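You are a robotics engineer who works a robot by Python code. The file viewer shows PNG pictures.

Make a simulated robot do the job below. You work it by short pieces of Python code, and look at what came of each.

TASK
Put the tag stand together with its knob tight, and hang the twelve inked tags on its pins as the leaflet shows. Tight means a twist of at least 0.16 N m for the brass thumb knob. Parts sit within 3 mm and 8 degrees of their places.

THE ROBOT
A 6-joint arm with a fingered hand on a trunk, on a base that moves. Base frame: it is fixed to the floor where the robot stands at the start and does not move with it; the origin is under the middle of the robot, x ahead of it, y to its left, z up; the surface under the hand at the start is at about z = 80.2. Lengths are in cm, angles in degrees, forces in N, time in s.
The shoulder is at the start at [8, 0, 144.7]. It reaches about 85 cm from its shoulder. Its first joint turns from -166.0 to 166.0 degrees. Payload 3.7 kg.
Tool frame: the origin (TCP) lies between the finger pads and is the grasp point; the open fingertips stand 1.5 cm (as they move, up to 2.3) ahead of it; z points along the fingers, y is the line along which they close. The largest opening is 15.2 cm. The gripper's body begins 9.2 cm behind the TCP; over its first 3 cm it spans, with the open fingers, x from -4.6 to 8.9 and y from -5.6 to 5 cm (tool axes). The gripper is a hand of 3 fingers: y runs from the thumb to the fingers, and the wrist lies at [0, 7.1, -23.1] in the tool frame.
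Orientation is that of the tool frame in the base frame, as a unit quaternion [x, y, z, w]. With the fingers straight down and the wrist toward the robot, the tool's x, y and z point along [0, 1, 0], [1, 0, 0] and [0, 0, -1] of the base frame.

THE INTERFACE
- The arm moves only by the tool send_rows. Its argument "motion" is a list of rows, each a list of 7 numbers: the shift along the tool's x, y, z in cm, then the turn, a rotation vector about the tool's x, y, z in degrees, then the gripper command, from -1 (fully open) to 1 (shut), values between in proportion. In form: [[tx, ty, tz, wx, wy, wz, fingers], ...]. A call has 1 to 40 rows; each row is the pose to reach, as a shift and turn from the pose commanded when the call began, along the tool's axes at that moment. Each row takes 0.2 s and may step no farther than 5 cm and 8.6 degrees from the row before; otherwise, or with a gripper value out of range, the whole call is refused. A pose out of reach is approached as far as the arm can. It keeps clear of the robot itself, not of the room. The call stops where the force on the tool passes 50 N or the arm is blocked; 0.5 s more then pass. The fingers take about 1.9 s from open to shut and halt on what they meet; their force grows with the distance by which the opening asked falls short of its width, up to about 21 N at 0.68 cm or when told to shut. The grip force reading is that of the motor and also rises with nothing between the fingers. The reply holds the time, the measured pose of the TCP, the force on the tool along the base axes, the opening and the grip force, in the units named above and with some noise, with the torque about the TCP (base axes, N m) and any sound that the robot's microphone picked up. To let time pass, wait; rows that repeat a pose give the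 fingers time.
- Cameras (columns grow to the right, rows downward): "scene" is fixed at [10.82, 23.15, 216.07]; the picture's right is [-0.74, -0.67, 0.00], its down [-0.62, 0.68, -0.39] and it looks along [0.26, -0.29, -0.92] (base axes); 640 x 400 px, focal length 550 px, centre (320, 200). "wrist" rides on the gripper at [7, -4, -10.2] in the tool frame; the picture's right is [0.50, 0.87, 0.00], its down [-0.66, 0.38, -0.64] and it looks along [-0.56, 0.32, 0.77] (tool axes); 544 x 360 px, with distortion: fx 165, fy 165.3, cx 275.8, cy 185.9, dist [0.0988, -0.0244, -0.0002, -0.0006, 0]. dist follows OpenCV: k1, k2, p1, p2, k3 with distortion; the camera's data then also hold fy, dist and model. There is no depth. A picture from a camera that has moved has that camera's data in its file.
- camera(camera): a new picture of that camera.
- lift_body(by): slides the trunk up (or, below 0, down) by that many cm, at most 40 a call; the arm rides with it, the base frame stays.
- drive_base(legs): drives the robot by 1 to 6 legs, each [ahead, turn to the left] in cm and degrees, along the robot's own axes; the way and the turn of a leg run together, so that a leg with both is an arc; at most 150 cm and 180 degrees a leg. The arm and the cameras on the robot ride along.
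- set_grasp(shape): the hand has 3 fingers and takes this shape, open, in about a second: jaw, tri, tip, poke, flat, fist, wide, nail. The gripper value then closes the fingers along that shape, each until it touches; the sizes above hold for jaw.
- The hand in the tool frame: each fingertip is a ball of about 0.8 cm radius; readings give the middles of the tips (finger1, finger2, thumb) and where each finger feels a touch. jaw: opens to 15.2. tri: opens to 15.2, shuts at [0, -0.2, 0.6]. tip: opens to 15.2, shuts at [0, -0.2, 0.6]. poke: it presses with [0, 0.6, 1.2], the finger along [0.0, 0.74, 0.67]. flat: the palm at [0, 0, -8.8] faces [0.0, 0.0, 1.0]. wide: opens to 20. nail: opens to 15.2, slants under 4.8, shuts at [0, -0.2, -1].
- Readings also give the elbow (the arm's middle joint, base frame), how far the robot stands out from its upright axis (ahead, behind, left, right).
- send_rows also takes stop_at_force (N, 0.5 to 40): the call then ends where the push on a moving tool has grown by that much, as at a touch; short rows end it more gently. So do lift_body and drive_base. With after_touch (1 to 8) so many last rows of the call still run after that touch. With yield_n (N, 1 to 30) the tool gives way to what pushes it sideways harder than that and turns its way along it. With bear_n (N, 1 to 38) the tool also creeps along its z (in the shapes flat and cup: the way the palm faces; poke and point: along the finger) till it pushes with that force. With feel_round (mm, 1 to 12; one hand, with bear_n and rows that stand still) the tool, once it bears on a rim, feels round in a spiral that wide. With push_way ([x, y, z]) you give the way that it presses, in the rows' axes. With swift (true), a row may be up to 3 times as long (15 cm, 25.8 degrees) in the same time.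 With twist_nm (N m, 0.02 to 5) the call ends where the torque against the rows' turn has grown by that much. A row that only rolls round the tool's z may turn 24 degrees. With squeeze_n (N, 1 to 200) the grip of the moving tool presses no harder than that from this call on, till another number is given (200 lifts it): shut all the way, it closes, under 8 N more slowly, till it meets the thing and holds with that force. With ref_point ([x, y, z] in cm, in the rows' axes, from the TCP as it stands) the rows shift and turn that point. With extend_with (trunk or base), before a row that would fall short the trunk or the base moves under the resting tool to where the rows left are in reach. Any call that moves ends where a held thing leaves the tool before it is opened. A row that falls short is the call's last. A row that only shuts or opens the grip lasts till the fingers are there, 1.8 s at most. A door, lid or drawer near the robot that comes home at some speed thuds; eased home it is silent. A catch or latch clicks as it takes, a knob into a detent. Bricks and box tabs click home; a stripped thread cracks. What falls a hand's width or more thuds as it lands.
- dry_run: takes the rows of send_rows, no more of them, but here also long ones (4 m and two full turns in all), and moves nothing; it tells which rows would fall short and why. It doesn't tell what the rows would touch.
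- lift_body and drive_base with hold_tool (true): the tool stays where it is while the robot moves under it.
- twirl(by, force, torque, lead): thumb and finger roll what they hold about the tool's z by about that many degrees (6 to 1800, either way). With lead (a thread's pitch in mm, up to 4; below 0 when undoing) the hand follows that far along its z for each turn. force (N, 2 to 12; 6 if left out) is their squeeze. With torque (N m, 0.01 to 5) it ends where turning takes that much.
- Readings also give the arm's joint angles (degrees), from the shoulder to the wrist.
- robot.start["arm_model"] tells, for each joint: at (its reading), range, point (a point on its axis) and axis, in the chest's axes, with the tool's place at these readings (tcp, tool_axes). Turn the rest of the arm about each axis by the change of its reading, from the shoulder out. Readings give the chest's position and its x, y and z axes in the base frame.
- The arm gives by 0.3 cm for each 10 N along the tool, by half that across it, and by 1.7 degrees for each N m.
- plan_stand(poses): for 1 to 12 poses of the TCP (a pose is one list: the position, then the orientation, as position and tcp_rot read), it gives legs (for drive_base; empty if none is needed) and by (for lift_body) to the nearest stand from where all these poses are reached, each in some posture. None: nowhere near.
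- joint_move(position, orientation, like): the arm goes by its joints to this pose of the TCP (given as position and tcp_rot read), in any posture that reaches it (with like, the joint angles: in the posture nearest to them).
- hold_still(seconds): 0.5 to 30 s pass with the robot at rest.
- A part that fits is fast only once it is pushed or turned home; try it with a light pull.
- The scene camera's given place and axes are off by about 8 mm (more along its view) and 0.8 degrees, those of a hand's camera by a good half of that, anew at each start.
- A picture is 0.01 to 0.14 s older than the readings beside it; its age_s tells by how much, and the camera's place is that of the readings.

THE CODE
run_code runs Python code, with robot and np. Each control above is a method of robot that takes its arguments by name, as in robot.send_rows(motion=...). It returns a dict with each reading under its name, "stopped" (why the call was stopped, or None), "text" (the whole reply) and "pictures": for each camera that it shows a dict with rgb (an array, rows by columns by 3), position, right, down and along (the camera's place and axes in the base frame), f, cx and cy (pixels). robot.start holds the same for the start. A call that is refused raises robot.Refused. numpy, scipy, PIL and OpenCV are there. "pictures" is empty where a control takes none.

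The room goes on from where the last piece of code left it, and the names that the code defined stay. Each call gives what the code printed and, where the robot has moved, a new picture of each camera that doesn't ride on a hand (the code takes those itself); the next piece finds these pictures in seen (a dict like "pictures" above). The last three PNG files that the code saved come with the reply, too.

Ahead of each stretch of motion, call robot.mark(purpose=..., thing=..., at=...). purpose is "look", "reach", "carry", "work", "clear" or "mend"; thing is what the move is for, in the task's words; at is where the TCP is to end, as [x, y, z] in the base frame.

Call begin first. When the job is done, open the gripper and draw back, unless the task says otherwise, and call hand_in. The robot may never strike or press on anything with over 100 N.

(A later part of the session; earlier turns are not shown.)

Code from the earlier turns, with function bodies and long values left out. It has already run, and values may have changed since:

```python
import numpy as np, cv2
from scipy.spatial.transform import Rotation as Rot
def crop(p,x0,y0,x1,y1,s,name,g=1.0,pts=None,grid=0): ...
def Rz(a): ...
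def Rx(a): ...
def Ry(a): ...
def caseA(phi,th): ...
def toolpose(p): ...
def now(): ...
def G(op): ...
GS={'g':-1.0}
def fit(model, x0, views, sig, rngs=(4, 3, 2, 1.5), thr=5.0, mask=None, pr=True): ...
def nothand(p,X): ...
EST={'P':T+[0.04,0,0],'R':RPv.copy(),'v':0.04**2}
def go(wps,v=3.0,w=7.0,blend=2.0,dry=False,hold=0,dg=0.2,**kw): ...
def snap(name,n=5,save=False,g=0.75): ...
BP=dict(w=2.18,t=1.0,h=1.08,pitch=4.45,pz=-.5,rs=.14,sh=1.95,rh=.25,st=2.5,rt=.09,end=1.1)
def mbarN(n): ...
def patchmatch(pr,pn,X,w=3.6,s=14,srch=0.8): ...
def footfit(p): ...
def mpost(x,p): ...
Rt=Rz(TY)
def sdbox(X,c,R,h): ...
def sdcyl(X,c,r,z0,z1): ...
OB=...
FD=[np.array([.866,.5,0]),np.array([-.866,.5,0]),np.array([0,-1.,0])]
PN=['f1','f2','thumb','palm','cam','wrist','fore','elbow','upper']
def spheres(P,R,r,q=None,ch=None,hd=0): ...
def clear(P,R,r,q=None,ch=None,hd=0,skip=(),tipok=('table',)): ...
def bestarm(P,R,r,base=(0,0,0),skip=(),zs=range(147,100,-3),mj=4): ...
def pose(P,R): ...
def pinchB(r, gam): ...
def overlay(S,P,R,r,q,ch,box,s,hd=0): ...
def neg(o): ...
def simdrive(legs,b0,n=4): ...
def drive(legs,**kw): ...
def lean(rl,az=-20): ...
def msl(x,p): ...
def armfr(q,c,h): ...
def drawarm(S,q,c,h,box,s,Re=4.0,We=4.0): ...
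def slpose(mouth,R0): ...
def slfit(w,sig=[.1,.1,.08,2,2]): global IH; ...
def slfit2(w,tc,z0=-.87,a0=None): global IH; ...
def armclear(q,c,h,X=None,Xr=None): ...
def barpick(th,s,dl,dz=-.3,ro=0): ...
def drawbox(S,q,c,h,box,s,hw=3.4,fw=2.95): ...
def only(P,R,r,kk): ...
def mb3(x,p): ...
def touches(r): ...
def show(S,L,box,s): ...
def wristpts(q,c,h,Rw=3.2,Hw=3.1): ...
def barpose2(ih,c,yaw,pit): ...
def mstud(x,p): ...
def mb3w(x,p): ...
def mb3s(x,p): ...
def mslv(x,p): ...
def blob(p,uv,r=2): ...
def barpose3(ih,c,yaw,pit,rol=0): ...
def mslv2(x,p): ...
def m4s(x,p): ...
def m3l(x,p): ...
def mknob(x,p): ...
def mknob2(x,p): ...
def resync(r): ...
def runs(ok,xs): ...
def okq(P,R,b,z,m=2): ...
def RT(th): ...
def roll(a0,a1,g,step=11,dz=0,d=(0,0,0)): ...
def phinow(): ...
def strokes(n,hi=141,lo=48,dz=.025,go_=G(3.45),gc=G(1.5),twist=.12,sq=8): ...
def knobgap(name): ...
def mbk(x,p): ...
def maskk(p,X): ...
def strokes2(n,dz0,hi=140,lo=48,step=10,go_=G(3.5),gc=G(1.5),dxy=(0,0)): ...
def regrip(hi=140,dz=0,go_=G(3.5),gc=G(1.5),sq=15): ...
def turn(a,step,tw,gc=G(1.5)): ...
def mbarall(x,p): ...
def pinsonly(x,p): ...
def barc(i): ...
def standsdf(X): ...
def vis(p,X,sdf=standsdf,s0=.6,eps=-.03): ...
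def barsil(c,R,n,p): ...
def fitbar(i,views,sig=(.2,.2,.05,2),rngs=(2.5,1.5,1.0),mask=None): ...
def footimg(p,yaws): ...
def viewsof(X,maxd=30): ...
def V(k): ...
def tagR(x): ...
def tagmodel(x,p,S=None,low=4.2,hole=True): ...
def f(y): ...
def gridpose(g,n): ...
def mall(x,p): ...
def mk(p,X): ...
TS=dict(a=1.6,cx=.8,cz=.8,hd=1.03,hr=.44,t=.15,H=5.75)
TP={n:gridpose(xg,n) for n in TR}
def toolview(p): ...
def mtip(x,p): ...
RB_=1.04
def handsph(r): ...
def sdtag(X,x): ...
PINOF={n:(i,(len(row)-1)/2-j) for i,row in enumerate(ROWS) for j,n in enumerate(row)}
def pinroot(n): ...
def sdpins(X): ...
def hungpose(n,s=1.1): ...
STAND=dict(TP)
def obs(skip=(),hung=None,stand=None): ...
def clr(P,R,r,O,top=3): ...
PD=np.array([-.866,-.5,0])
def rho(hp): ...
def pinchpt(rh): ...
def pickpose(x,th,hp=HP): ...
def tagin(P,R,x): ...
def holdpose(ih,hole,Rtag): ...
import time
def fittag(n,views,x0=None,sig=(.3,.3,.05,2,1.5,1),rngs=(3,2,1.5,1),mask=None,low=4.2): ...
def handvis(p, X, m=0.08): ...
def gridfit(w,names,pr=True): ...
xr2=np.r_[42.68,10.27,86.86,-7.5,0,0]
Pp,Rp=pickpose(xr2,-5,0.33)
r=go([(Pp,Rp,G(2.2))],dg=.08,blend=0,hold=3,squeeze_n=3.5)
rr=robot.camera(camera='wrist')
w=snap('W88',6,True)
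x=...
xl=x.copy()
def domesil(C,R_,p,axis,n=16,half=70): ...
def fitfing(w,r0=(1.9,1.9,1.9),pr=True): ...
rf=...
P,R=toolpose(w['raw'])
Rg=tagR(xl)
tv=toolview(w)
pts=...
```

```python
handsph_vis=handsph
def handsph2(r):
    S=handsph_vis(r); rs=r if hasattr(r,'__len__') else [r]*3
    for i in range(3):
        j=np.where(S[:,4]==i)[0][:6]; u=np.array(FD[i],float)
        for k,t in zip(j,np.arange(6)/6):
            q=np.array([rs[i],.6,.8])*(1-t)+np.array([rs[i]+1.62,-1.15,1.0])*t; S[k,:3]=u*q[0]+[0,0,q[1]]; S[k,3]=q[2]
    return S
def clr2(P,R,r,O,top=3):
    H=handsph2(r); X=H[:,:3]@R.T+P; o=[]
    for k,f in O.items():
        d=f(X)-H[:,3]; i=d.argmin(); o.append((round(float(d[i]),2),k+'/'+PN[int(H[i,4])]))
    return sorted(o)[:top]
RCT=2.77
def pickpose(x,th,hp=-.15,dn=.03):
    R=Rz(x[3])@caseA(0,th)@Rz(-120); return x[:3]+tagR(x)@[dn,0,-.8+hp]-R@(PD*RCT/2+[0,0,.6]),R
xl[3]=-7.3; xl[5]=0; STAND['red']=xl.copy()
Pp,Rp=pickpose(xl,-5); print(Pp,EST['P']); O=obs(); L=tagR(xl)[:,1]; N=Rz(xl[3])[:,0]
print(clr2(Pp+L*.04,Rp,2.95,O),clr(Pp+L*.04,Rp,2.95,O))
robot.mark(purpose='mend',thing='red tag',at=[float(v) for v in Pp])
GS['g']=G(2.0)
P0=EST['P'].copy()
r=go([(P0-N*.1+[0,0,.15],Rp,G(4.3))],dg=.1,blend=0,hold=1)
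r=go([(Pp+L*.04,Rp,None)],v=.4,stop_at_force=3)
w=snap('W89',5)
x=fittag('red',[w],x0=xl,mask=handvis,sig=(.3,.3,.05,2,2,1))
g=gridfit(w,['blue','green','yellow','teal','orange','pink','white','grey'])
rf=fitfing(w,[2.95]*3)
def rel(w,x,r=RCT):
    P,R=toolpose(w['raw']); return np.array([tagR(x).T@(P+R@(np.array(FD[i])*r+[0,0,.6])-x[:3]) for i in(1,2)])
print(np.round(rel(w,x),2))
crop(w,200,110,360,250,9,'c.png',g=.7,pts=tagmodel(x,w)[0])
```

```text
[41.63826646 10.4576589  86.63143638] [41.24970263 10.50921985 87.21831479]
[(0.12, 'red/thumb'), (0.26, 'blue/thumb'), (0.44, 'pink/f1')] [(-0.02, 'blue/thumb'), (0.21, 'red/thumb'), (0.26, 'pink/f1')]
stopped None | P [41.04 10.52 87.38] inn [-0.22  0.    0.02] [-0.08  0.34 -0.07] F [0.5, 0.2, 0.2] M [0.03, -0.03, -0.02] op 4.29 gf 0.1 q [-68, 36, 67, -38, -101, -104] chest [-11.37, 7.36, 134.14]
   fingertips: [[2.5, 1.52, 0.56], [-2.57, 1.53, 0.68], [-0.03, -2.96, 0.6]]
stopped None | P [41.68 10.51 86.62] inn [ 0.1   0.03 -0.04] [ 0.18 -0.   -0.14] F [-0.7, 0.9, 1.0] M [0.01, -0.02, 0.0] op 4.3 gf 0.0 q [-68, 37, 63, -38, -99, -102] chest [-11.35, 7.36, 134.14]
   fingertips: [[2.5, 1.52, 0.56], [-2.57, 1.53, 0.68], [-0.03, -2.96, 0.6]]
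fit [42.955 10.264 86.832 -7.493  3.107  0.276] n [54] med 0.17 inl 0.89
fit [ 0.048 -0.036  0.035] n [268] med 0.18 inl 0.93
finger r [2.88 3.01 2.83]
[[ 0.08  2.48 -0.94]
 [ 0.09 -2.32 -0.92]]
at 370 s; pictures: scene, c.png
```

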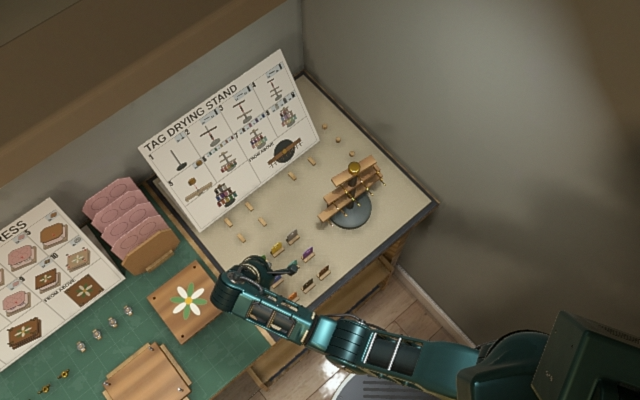

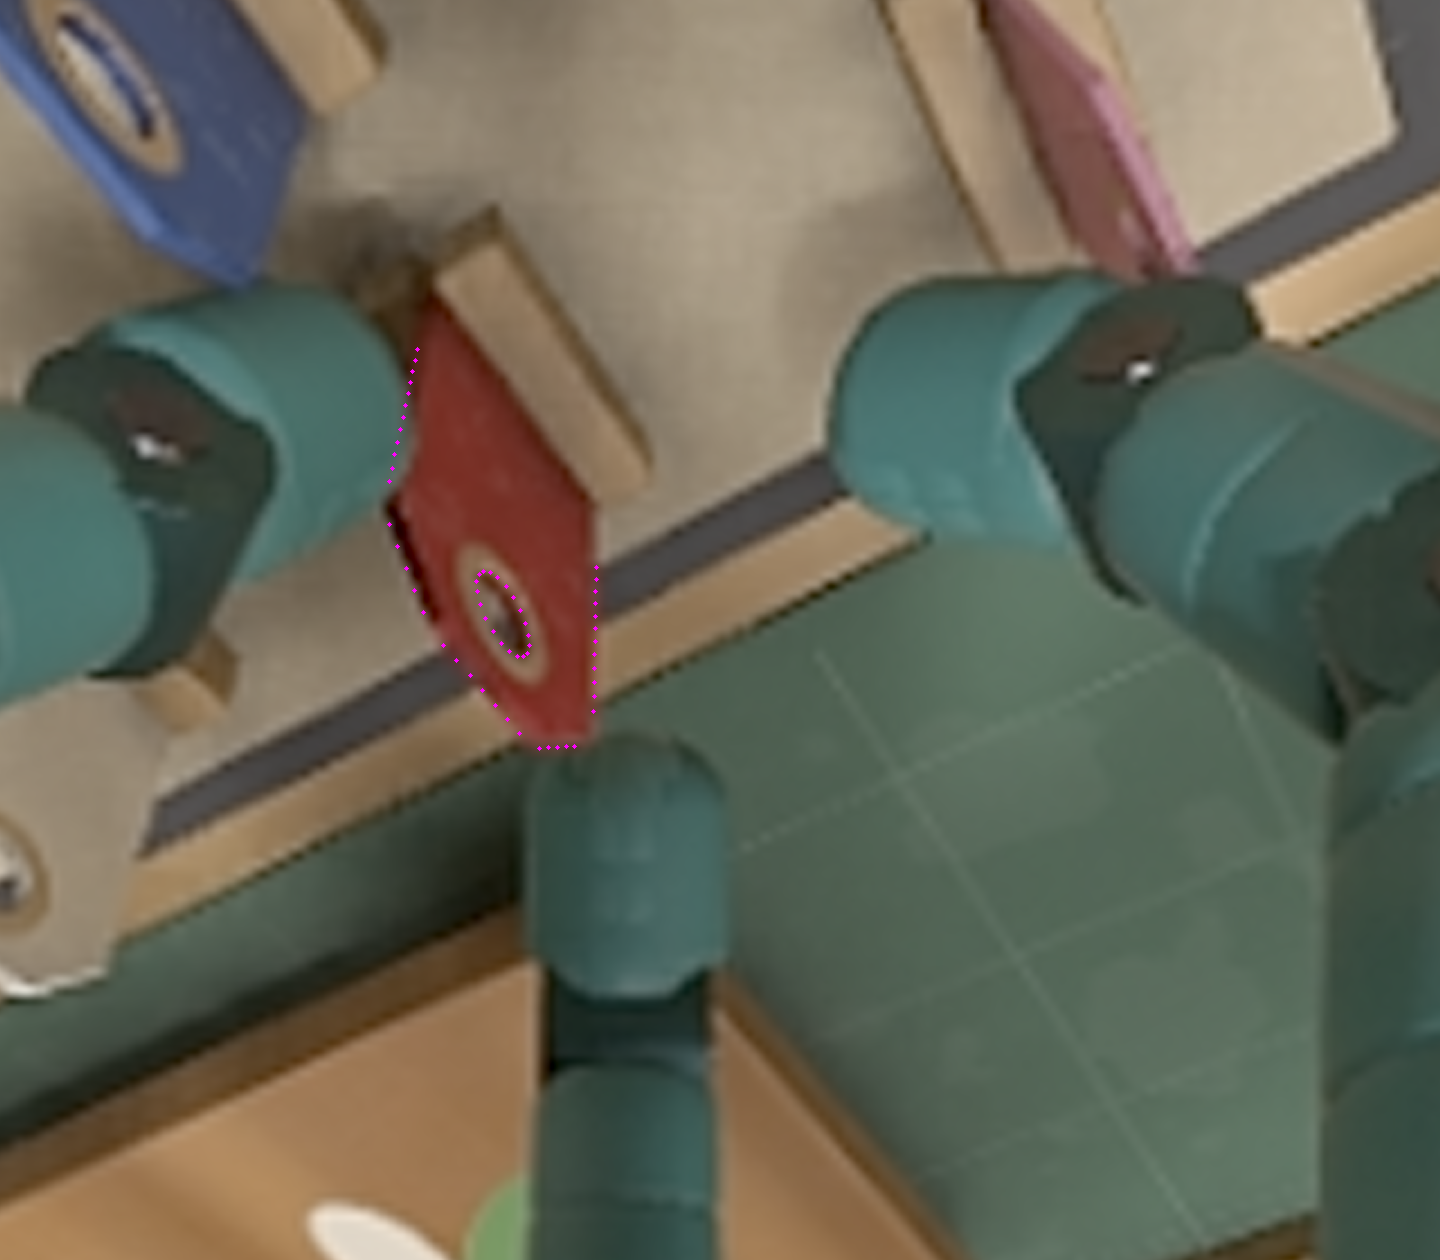

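```python
r=go([(None,None,G(3.0))],dg=.06,blend=0,hold=2,squeeze_n=3.0)
w=snap('W90',5)
x=fittag('red',[w],x0=x,mask=handvis,sig=(.3,.3,.05,2,3,1))
rf=fitfing(w,[2.3,2.75,2.7])
print(np.round(rel(w,x),2))
crop(w,200,110,360,250,9,'c.png',g=.7,pts=tagmodel(x,w)[0])
```

```text
stopped None | P [41.7  10.52 86.62] inn [0.06 0.03 0.  ] [ 0.11 -0.02 -0.09] F [0.2, -0.5, -0.4] M [0.02, 0.0, 0.01] op 3.61 gf 3.2 q [-68, 37, 63, -38, -99, -102] chest [-11.36, 7.35, 134.14]
   mean force: [-0.04, -0.14, 0.08] | fingertips: [[1.83, 1.05, 0.43], [-2.14, 1.31, 0.48], [0.05, -2.66, 0.55]] | touch: [-, [-1.72, 0.92, 0.58], [-0.06, -1.93, 0.59]]
fit [42.994 10.071 86.81  -9.328  8.054  0.784] n [43] med 0.41 inl 0.56
finger r [2.15 2.29 2.43]
[[ 0.02  2.66 -0.95]
 [ 0.19 -2.13 -0.87]]
at 372 s; pictures: scene, c.png
```

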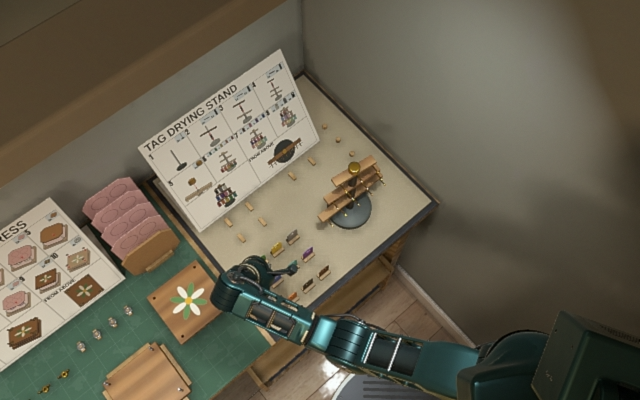

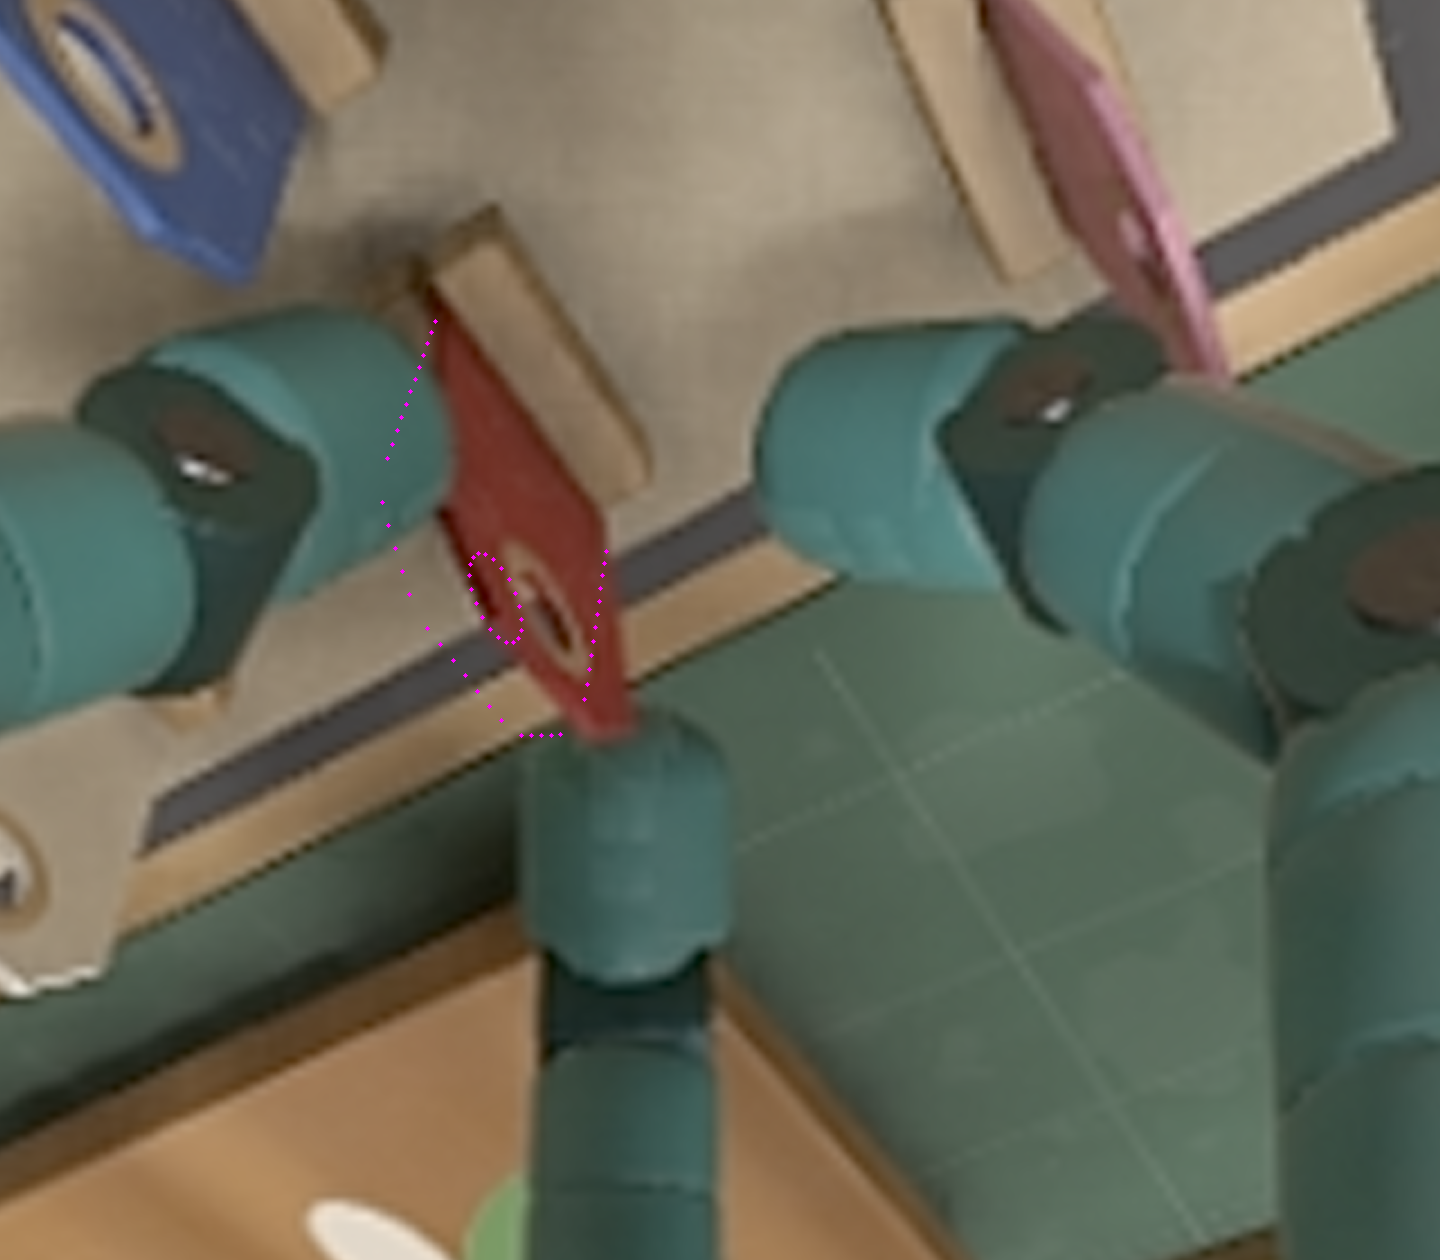

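```python
x=fittag('red',[w],x0=np.r_[42.45,10.28,86.84,-7.5,-2,0],mask=nothand,sig=(.3,.3,.05,2,3,1),rngs=(3,2,1.5,1))
print(np.round(rel(w,x,2.6),2))
crop(w,230,130,310,200,18,'c.png',g=.6,pts=tagmodel(x,w)[0])
w2=snap('W91',8)
x2=fittag('red',[w2],x0=x,mask=nothand,sig=(.3,.3,.05,2,3,1),rngs=(3,2,1.5,1))
gridfit(w2,['blue','green','yellow','teal','orange','pink','white','grey'])
```

```text
fit [42.548 10.515 86.842 -6.519 -2.694  0.239] n [43] med 0.08 inl 0.84
[[ 0.39  2.14 -0.96]
 [ 0.32 -2.36 -0.95]]
fit [42.549 10.516 86.838 -6.268 -2.962  0.576] n [43] med 0.07 inl 0.81
fit [ 0.067 -0.041 -0.005] n [284] med 0.19 inl 0.88
at 372 s; pictures: c.png
```

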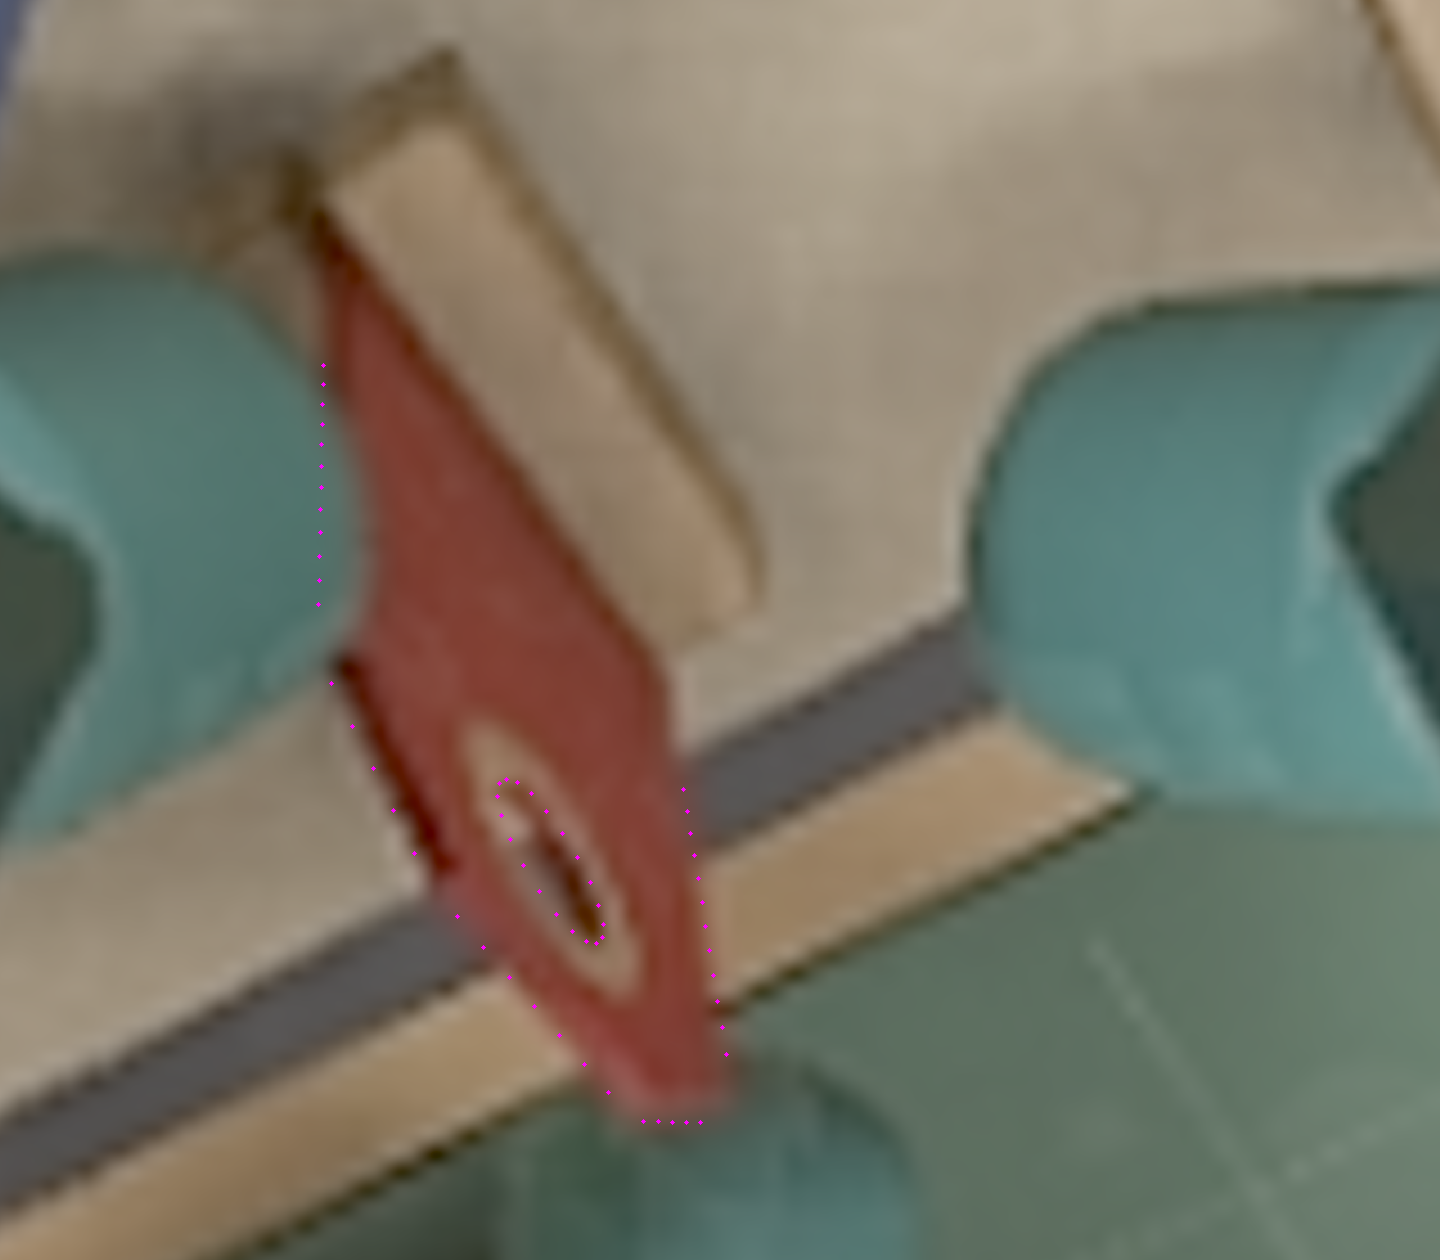

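```python
def inhand(w,ih,sig=(.15,.15,.15,2,4,2),rngs=(3,2,1.5,1),mask=None,pr=True,low=None):
    P,R=toolpose(w['raw']); e=Rot.from_matrix(R@ih[1]).as_euler('ZYX',degrees=True)
    x=fit(lambda x,p:tagmodel(x,p,low=low or TS['H']),np.r_[P+R@ih[0],e],[w],sig,rngs=rngs,thr=3,mask=mask or handvis,pr=pr)
    return x,tagin(P,R,x)
def ihs(ih):
    # hole in (far, lateral, z) of the tool, and the tag's angles against the pinch frame
    B=np.c_[PD,np.cross([0,0,-1],PD),[0,0,-1]]; h_=ih[0]+ih[1]@[0,0,-TS['hd']]
    return np.round(B.T@h_,2),np.round(Rot.from_matrix(B.T@ih[1]).as_euler('ZYX',degrees=True),1)
ih0=tagin(*toolpose(w2['raw']),x2); print(ihs(ih0))
robot.mark(purpose='carry',thing='red tag',at=[38.9,-13.3,90.2])
r=go([(EST['P']+[0,0,.8],None,None)],v=.4,hold=6)
w=snap('W92',5)
x,ih=inhand(w,ih0,low=3.5,mask=nothand); print(ihs(ih))
crop(w,200,110,360,250,9,'c.png',g=.7,pts=tagmodel(x,w)[0])
```

```text
(array([ 0.96,  0.12, -0.73]), array([ 1.1, -8. ,  0.4]))
stopped None | P [41.7  10.53 87.44] inn [-0.01  0.04  0.08] [ 0.04 -0.06 -0.08] F [1.0, 0.2, 0.2] M [-0.03, -0.01, 0.02] op 2.9 gf 0.8 q [-68, 37, 65, -38, -100, -103] chest [-11.37, 7.36, 134.14]
   mean force: [0.65, 0.2, 0.58] | fingertips: [[1.82, 0.98, 0.54], [-1.86, 1.02, 0.64], [-0.05, -2.28, 0.62]] | touch: [-, [-1.49, 0.82, 1.12], -]
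fit [42.423 10.401 87.613 -4.684 -0.667 -1.293] n [38] med 0.32 inl 0.58
(array([ 0.82, -0.06, -0.79]), array([ 2.7, -5.6, -1.6]))
at 374 s; pictures: scene, c.png
```

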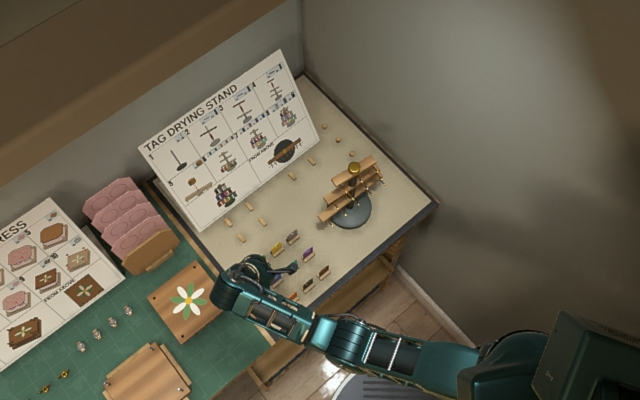

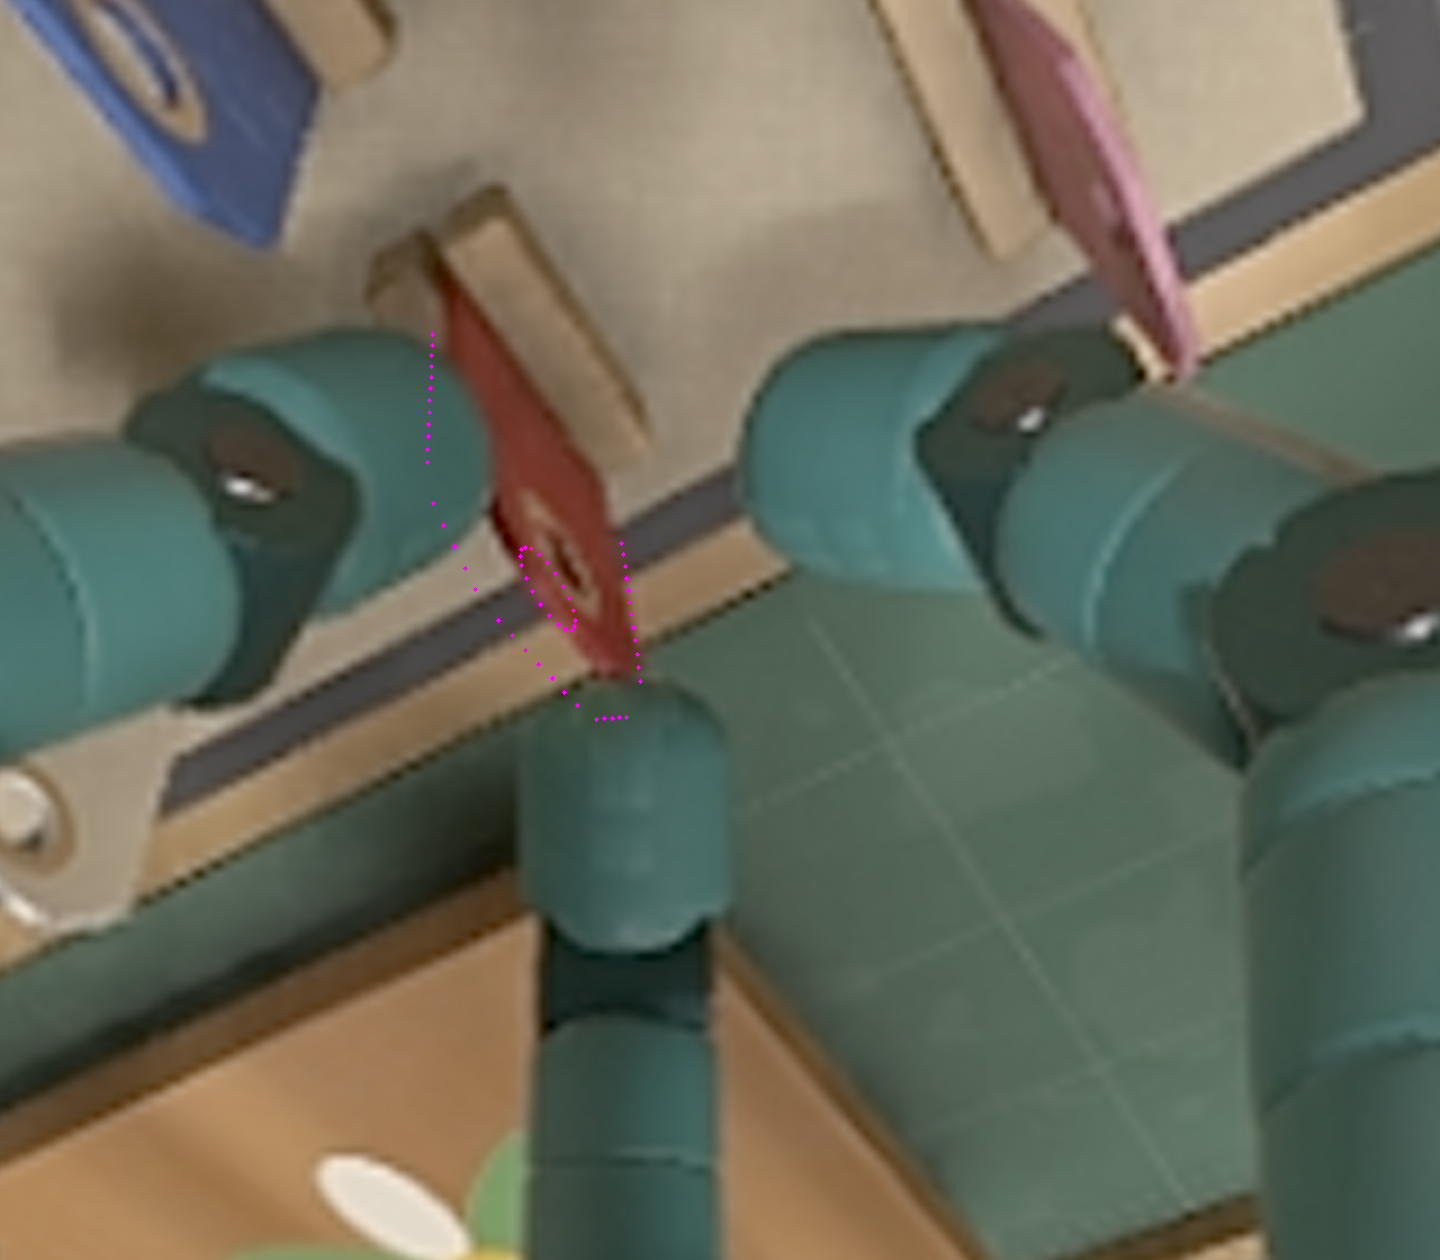

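```python
print(BP)
w=V('W92')
xn=fittag('red',[w],x0=np.r_[42.5,10.45,86.85,-7.5,-2.8,0],mask=nothand,sig=(.3,.3,.05,2,3,1.5),rngs=(3,2,1.5,1))
g=gridfit(w,['blue','green','yellow','teal','orange','pink','white','grey']); fitfing(w,[2.1,2.1,2.2])
crop(w,230,130,310,200,14,'c.png',g=.6,pts=tagmodel(xn,w)[0])
RP=0.94
def grip3(py=-1.17,pz=-.85,phi=0):
    R=Rx(phi)@caseA(90,0); P=np.array([0,py,pz])-R@[0,RP/2,.55]; return (-R.T@P,R.T)   # tag origin and axes in the tool
def pick3(x,ih):
    R=tagR(x)@ih[1].T; return x[:3]-R@ih[0],R
def hangR(n,th,psi=0,ro=0): return pinroot(n)[1]@Rz(psi)@Ry(-th)@Rx(-ro)
def hang3(n,ih,Rt_,s,u=0,l=0):
    a,R=pinroot(n); return holdpose(ih,a+R@[-s,l,u],Rt_)
PS=np.r_[np.linspace(0,1.9,20),np.linspace(1.95,2.5,12)]; PRAD=np.where(PS<1.94,BP['rs'],np.interp(PS,[BP['sh'],BP['st']],[BP['rh'],BP['rt']]))
def sdpin(X,n):
    a,R=pinroot(n); Y=(X-a)@R; rad=np.hypot(Y[:,1],Y[:,2])
    return np.hypot(-Y[:,:1]-PS,np.maximum(rad[:,None]-PRAD,0)).min(1)-np.maximum(np.where((-Y[:,0]>0)&(-Y[:,0]<2.5),np.interp(-Y[:,0],PS,PRAD),0)-rad,0)
def obs3(n,hung=()):
    i,k=PINOF[n]; o={'stand':standsdf,'own':lambda X:sdpin(X,n),'wall':OB['wall']}
    for m,(j,l) in PINOF.items():
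        if m!=n and j in(i,i-1) and abs(l-k)<2.1: o['p_'+m]=(lambda X,m=m:sdpin(X,m))
    for m in hung:
        j,l=PINOF[m]
        if j in(i,i+1) and abs(l-k)<2.1: o[m]=(lambda X,x=hungpose(m,1.4):sdtag(X,x))
    return o
ORDER=['red','orange','yellow','green','teal','blue','purple','pink','brown','black','grey','white']
for n,phi,th,psi,ro,s in[('red',0,30,0,15,1.4),('red',0,33,0,10,1.4),('orange',0,38,0,0,1.45),('yellow',0,38,0,0,1.45),('green',15,38,0,10,1.4),('teal',0,38,0,0,1.45),('purple',15,38,0,10,1.4),('grey',15,33,0,10,1.4)]:
    ih=grip3(phi=phi); P,R=hang3(n,ih,hangR(n,th,psi,ro),s); print(n,phi,th,ro,clr2(P,R,[RP,RP,.8],obs3(n,ORDER[:ORDER.index(n)]),5))
for phi in(-10,0,10):
    P,R=pick3(TP['orange'],grip3(phi=phi)); print(phi,clr2(P,R,[RP,RP,.8],obs(),4),clr(P,R,[RP,RP,.8],obs(),4))
```

```text
{'w': np.float64(2.183223590336805), 't': 1.0, 'h': np.float64(1.095225966022472), 'pitch': np.float64(4.38605127466126), 'pz': np.float64(-0.4714015849855373), 'rs': np.float64(0.1605112456110042), 'sh': 1.95, 'rh': np.float64(0.25659072093401375), 'st': np.float64(2.503097584400514), 'rt': np.float64(0.06973300539898689), 'end': np.float64(1.2188993043000156)}
fit [42.328 10.429 86.855 -7.781 -2.864 -0.306] n [49] med 0.16 inl 0.86
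fit [ 0.072  0.056 -0.038] n [312] med 0.2 inl 0.79
finger r [2.   2.12 2.07]
red 0 30 15 [(-0.08, 'own/f1'), (0.16, 'stand/f2'), (1.0, 'p_orange/thumb'), (2.09, 'p_purple/thumb'), (2.64, 'p_blue/f2')]
red 0 33 10 [(-0.05, 'own/f1'), (0.13, 'stand/f2'), (0.76, 'p_orange/thumb'), (2.11, 'p_blue/f2'), (2.19, 'p_purple/thumb')]
orange 0 38 0 [(0.08, 'own/f1'), (0.1, 'stand/f2'), (0.19, 'p_yellow/thumb'), (0.52, 'p_blue/f2'), (1.1, 'p_purple/f2')]
yellow 0 38 0 [(-0.12, 'stand/f2'), (0.08, 'own/f1'), (0.19, 'p_green/thumb'), (0.48, 'p_purple/f2'), (1.02, 'p_pink/f2')]
green 15 38 10 [(0.09, 'own/f1'), (0.12, 'stand/f2'), (0.15, 'p_teal/thumb'), (0.53, 'p_brown/f2'), (0.88, 'p_pink/f2')]
teal 0 38 0 [(-0.15, 'stand/f2'), (0.08, 'own/f1'), (0.51, 'p_brown/f2'), (3.08, 'green/f1'), (3.86, 'wall/cam')]
purple 15 38 10 [(0.09, 'own/f1'), (0.15, 'p_pink/thumb'), (0.21, 'stand/f2'), (0.72, 'p_black/f2'), (0.75, 'p_grey/f2')]
grey 15 33 10 [(-0.32, 'stand/f2'), (0.09, 'own/f1'), (0.18, 'p_white/thumb'), (3.12, 'black/f1'), (4.14, 'p_black/f1')]
-10 [(-0.06, 'orange/f2'), (0.23, 'black/thumb'), (2.66, 'blue/f2'), (2.8, 'rails/f1')] [(-0.21, 'black/thumb'), (0.01, 'orange/f1'), (2.51, 'rails/f2'), (2.66, 'blue/f2')]
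0 [(-0.13, 'black/thumb'), (-0.06, 'orange/f2'), (2.79, 'blue/f2'), (2.8, 'rails/f1')] [(-0.43, 'black/thumb'), (0.01, 'orange/f1'), (2.54, 'rails/f2'), (2.79, 'blue/f2')]
10 [(-0.71, 'black/thumb'), (-0.06, 'orange/f2'), (2.58, 'rails/thumb'), (2.86, 'blue/f2')] [(-0.74, 'black/thumb'), (0.01, 'orange/f2'), (2.26, 'rails/thumb'), (2.86, 'blue/f2')]
at 374 s; pictures: c.png
```

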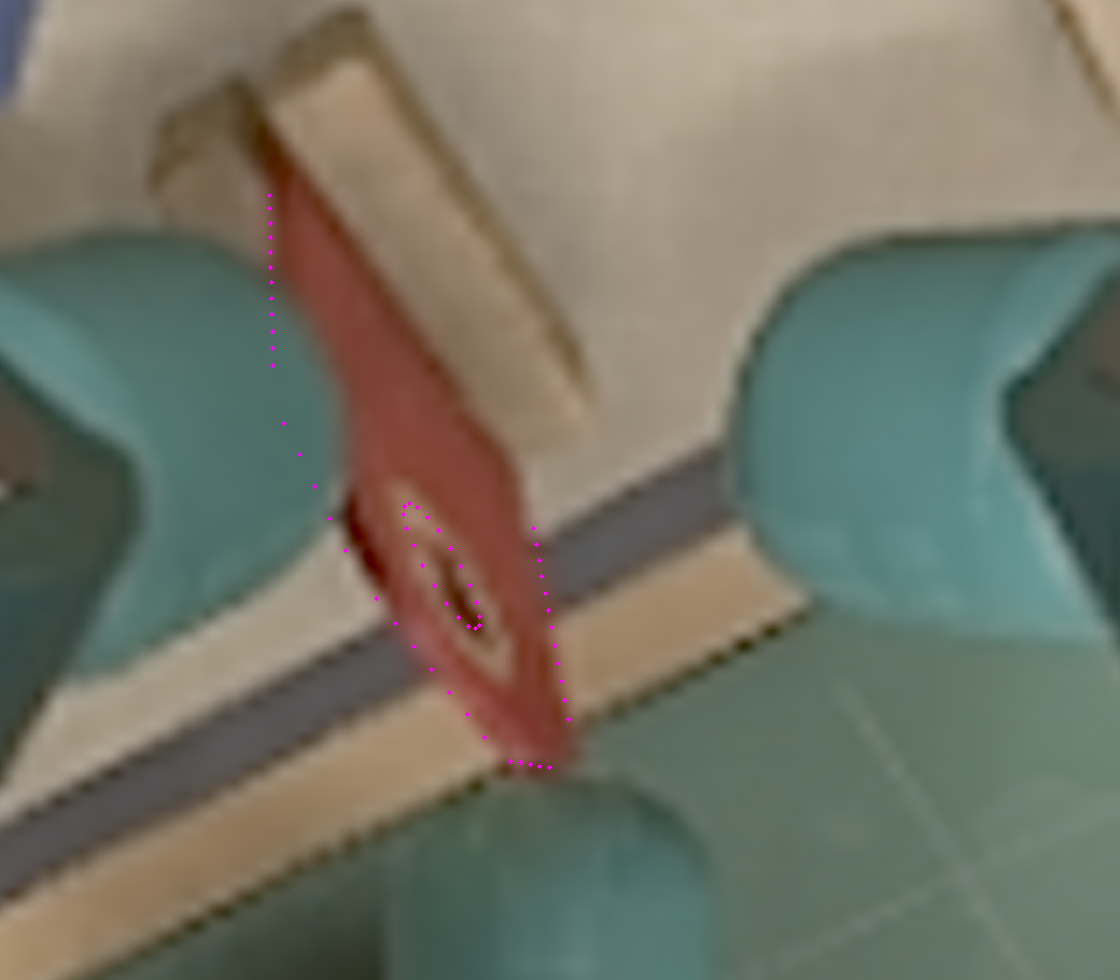

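```python
from scipy.optimize import minimize
def hs3(r):
    H=handsph2(r); return H[(H[:,4]<3)]
def mins(P,R,r,O):
    H=hs3(r); X=H[:,:3]@R.T+P; return np.array([(f(X)-H[:,3]).min() for f in O.values()])
def holeclr(n,hole,Rt_):
    t=np.radians(np.arange(0,360,15)); X=np.vstack([hole+np.c_[np.full(len(t),e),.44*np.cos(t),.44*np.sin(t)]@Rt_.T for e in(-.075,.075)])
    a,R=pinroot(n); return sdpin(X,n).min(),(-(X-a)@R[:,0])
DR=.32
def evalh(n,v,phi,O,pr=False):
    th,psi,ro,s=v[:4]; d1=v[4:7]; d2=v[7:10]; ih=grip3(phi=phi); Rt_=hangR(n,th,psi,ro); a,Rb=pinroot(n)
    P,R=hang3(n,ih,Rt_,s,.03); rc=[RP,RP,.8]; ro_=[RP+DR]*3
    m0=mins(P,R,rc,O); m1=mins(P+Rb@d1,R,ro_,O); m2=mins(P+Rb@(d1+d2/2),R,ro_,O); m3=mins(P+Rb@(d1+d2),R,ro_,O)
    sp=s+.44*np.sin(np.radians(th)); mh=1.95-sp-.06
    xt=hungpose(n,min(sp,1.8)); rb=lambda d:P+Rb@d+R@(FD[1]*ro_[1]+[0,0,.6])
    b1=rb(d1); mt1=sdtag(b1[None],xt)[0]-.8+.15
    b=rb(d1+d2); mt2=sdtag(b+np.outer(np.linspace(0,2,11),-Rb[:,0]),xt).min()-.8-.1
    tilt=np.degrees(np.arccos(Rt_[:,0]@Rb[:,0]))
    if pr:
        K=list(O); f=lambda m:(K[m.argmin()],round(m.min(),2))
        print(n,'phi',phi,np.round(v[:4],2),'tilt',round(tilt,1),'d1',np.round(d1,2),'d2',np.round(d2,2),f(m0),f(m1),f(m2),f(m3),'head',round(mh,2),'tag',round(mt1,2),round(mt2,2))
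    return np.r_[m0,m1,m2,m3,mh,mt1,mt2],tilt
def opth(n,phi,lam=.012,v0=None):
    O=obs3(n,ORDER[:ORDER.index(n)]); O.pop('wall'); sc=np.array([10,10,10,.3,.3,.3,.3,.3,.3,.3])
    v0=np.array([38,0,3+phi*.5,1.45,-.15,-.2,.15,-.05,-.2,.7]) if v0 is None else np.array(v0)
    def f(y):
        m,t=evalh(n,v0+y*sc,phi,O); return np.log(np.exp(-m/.025).sum())*.025+lam*t+.004*(y[4:]**2).sum()+.002*(y[1:3]**2).sum()
    s=minimize(f,np.zeros(10),method='BFGS',options=dict(maxiter=40,eps=2e-3)); v=v0+s.x*sc; evalh(n,v,phi,O,True); return v
t0=time.time(); HV={}
for n,phis in[('red',(-4,)),('orange',(-4,)),('yellow',(-4,)),('green',(0,15)),('teal',(-4,))]:
    for phi in phis: HV[n,phi]=opth(n,phi)
print(time.time()-t0)
```

```text
red phi -4 [ 9.98 -2.09 24.97  1.7 ] tilt 10.2 d1 [-0.17 -0.24  0.26] d2 [-0.11 -0.21  0.7 ] ('stand', np.float64(0.11)) ('stand', np.float64(0.21)) ('stand', np.float64(0.52)) ('stand', np.float64(0.81)) head 0.12 tag 0.24 0.21
orange phi -4 [31.35  0.98 -1.33  1.57] tilt 31.4 d1 [-0.24 -0.15  0.26] d2 [-0.09 -0.22  0.73] ('own', np.float64(0.11)) ('stand', np.float64(0.14)) ('stand', np.float64(0.16)) ('stand', np.float64(0.18)) head 0.09 tag 0.25 0.18
yellow phi -4 [44.26  4.14  0.47  1.46] tilt 44.4 d1 [-0.29 -0.15  0.35] d2 [-0.07 -0.2   0.7 ] ('stand', np.float64(0.12)) ('p_green', np.float64(0.2)) ('stand', np.float64(0.26)) ('stand', np.float64(0.3)) head 0.12 tag 0.26 0.39
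green phi 0 [37.78  4.48  3.41  1.5 ] tilt 38.0 d1 [-0.28 -0.14  0.23] d2 [-0.14 -0.2   0.68] ('stand', np.float64(0.12)) ('p_teal', np.float64(0.17)) ('stand', np.float64(0.2)) ('stand', np.float64(0.19)) head 0.12 tag 0.2 0.21
green phi 15 [37.01  9.26 16.58  1.44] tilt 38.0 d1 [-0.28 -0.15  0.3 ] d2 [-0.19 -0.19  0.68] ('own', np.float64(0.18)) ('stand', np.float64(0.25)) ('stand', np.float64(0.25)) ('stand', np.float64(0.28)) head 0.19 tag 0.25 0.42
teal phi -4 [41.62  1.54 -1.12  1.47] tilt 41.6 d1 [-0.22 -0.22  0.14] d2 [-0.06 -0.2   0.7 ] ('own', np.float64(0.1)) ('stand', np.float64(0.2)) ('stand', np.float64(0.23)) ('stand', np.float64(0.28)) head 0.13 tag 0.24 0.21
86.87214875221252
at 374 s; pictures: none, as the robot has not moved
```

```python
RP=1.0
def grip3(py=-1.17,pz=-.85,phi=0):
    R=Rx(phi)@caseA(90,0); P=np.array([0,py,pz])-R@[0,1.01/2,.6]; return (-R.T@P,R.T)
RP=.94
x0=TP['orange']
for phi in(-4,-7,-10,-14):
  for py,pz in[(-1.17,-.85),(-1.15,-.75),(-1.1,-.75),(-1.2,-.92),(-1.05,-.7)]:
    P,R=pick3(x0,grip3(py,pz,phi)); tb=P+R@(FD[2]*.8+[0,0,.55])
    O1={'black':lambda X:sdtag(X,TP['black'])}
    print(phi,py,pz,'margin',round(min(1.6+py,(.8-pz+py)/2**.5),2),'thumb-own@.8',np.round(sdtag(tb[None],x0)[0]-.8,2),'nb@1.02',clr2(P,R,1.02,O1)[0][0],'vis',clr(P,R,1.02,O1)[0][0])
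_g=grip3
def opth2(n,g,**k):
    global grip3
    grip3=lambda phi=0:_g(*g)
    try: return opth(n,g[2],**k)
    finally: grip3=_g
for n in('red','orange','yellow','teal'): HV[n]=opth2(n,(-1.15,-.77,-8),v0=HV[n,-4])
```

```text
-4 -1.17 -0.85 margin 0.34 thumb-own@.8 0.07 nb@1.02 -0.09 vis -0.51
-4 -1.15 -0.75 margin 0.28 thumb-own@.8 0.07 nb@1.02 -0.0 vis -0.43
-4 -1.1 -0.75 margin 0.32 thumb-own@.8 0.02 nb@1.02 0.03 vis -0.39
-4 -1.2 -0.92 margin 0.37 thumb-own@.8 0.1 nb@1.02 -0.16 vis -0.58
-4 -1.05 -0.7 margin 0.32 thumb-own@.8 -0.01 nb@1.02 0.1 vis -0.32
-7 -1.17 -0.85 margin 0.34 thumb-own@.8 0.07 nb@1.02 0.0 vis -0.44
-7 -1.15 -0.75 margin 0.28 thumb-own@.8 0.08 nb@1.02 0.08 vis -0.39
-7 -1.1 -0.75 margin 0.32 thumb-own@.8 0.03 nb@1.02 0.12 vis -0.35
-7 -1.2 -0.92 margin 0.37 thumb-own@.8 0.09 nb@1.02 -0.06 vis -0.49
-7 -1.05 -0.7 margin 0.32 thumb-own@.8 0.0 nb@1.02 0.19 vis -0.28
-10 -1.17 -0.85 margin 0.34 thumb-own@.8 0.08 nb@1.02 0.08 vis -0.4
-10 -1.15 -0.75 margin 0.28 thumb-own@.8 0.09 nb@1.02 0.16 vis -0.34
-10 -1.1 -0.75 margin 0.32 thumb-own@.8 0.04 nb@1.02 0.2 vis -0.29
-10 -1.2 -0.92 margin 0.37 thumb-own@.8 0.09 nb@1.02 0.01 vis -0.45
-10 -1.05 -0.7 margin 0.32 thumb-own@.8 0.02 nb@1.02 0.27 vis -0.22
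-14 -1.17 -0.85 margin 0.34 thumb-own@.8 0.08 nb@1.02 0.19 vis -0.32
-14 -1.15 -0.75 margin 0.28 thumb-own@.8 0.1 nb@1.02 0.27 vis -0.24
-14 -1.1 -0.75 margin 0.32 thumb-own@.8 0.06 nb@1.02 0.31 vis -0.2
-14 -1.2 -0.92 margin 0.37 thumb-own@.8 0.09 nb@1.02 0.12 vis -0.38
-14 -1.05 -0.7 margin 0.32 thumb-own@.8 0.04 nb@1.02 0.38 vis -0.13
red phi -8 [10.5  -1.41 21.08  1.66] tilt 10.6 d1 [-0.17 -0.25  0.3 ] d2 [-0.11 -0.21  0.71] ('stand', np.float64(0.15)) ('stand', np.float64(0.27)) ('stand', np.float64(0.57)) ('p_blue', np.float64(0.83)) head 0.15 tag 0.28 0.31
orange phi -8 [31.64  0.7  -5.51  1.54] tilt 31.6 d1 [-0.27 -0.07  0.36] d2 [-0.09 -0.22  0.73] ('stand', np.float64(0.13)) ('p_blue', np.float64(0.2)) ('stand', np.float64(0.21)) ('stand', np.float64(0.22)) head 0.11 tag 0.23 0.28
yellow phi -8 [44.52  4.82 -2.71  1.44] tilt 44.7 d1 [-0.31 -0.19  0.34] d2 [-0.07 -0.21  0.7 ] ('stand', np.float64(0.15)) ('p_green', np.float64(0.22)) ('stand', np.float64(0.31)) ('stand', np.float64(0.36)) head 0.14 tag 0.27 0.45
teal phi -8 [40.43  0.42 -8.43  1.49] tilt 40.4 d1 [-0.22 -0.22  0.14] d2 [-0.06 -0.2   0.7 ] ('stand', np.float64(0.13)) ('stand', np.float64(0.24)) ('stand', np.float64(0.32)) ('stand', np.float64(0.4)) head 0.12 tag 0.25 0.22
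at 374 s; pictures: none, as the robot has not moved
```

```python
GR=(-1.12,-.78,-8); IH3=grip3(*GR)
xu=TP['red'].copy(); xu[:2]+=Rt[:2,1]*.13
STAND['red']=np.r_[42.26,10.38,86.85,-7.7,-2.9,0]
Pp,Rp=pick3(xu,IH3); L=Rt[:,1]; N=Rt[:,0]
Pl=Pp+L*.55+[0,0,2.0]-N*.1
print(Pp,Pl,EST['P'])
wps=[(EST['P']+[0,0,1.3],None,None),(Pl,Rp,G(1.4))]
pl=go(wps,v=[.8,1.5],w=7,blend=1.5,dry=True)
O=obs()
print([clr2(P,R,(1-g)*3.8+.8,O,1)[0] for P,R,g in pl])
print(clr2(Pp+L*.5-N*.1,Rp,1.5,O,4))
```

```text
[42.39323866  8.81704805 86.73444326] [42.36783274  9.37548743 88.73444326] [41.69658744 10.53033798 87.43848855]
0 [41.7 10.5 87.7] [[-68, 37, 65, -38, -100, -104]] elbow [  5.  29. 109.]
3 [41.9 10.2 88.7] [[-69, 39, 62, -42, -105, -95]] elbow [  5.  30. 110.]
6 [42.3  9.5 88.7] [[-70, 45, 49, -45, -112, -75]] elbow [  6.  32. 112.]
7 [42.4  9.4 88.7] [[-70, 46, 47, -45, -112, -73]] elbow [  6.  33. 113.]
8 every row is in reach
fingertips at the last pose, as now bent (base frame): [[40.7, 10.5, 88.0], [44.5, 10.1, 88.0], [42.1, 7.1, 88.5]]
[(0.18, 'red/thumb'), (0.62, 'red/thumb'), (0.83, 'red/f2'), (0.73, 'red/f2'), (0.8, 'red/f2'), (0.94, 'red/f2'), (0.85, 'red/f1'), (0.74, 'red/f1')]
[(0.22, 'red/f1'), (0.28, 'blue/thumb'), (2.31, 'pink/f1'), (2.48, 'white/f2')]
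at 374 s; pictures: scene
```

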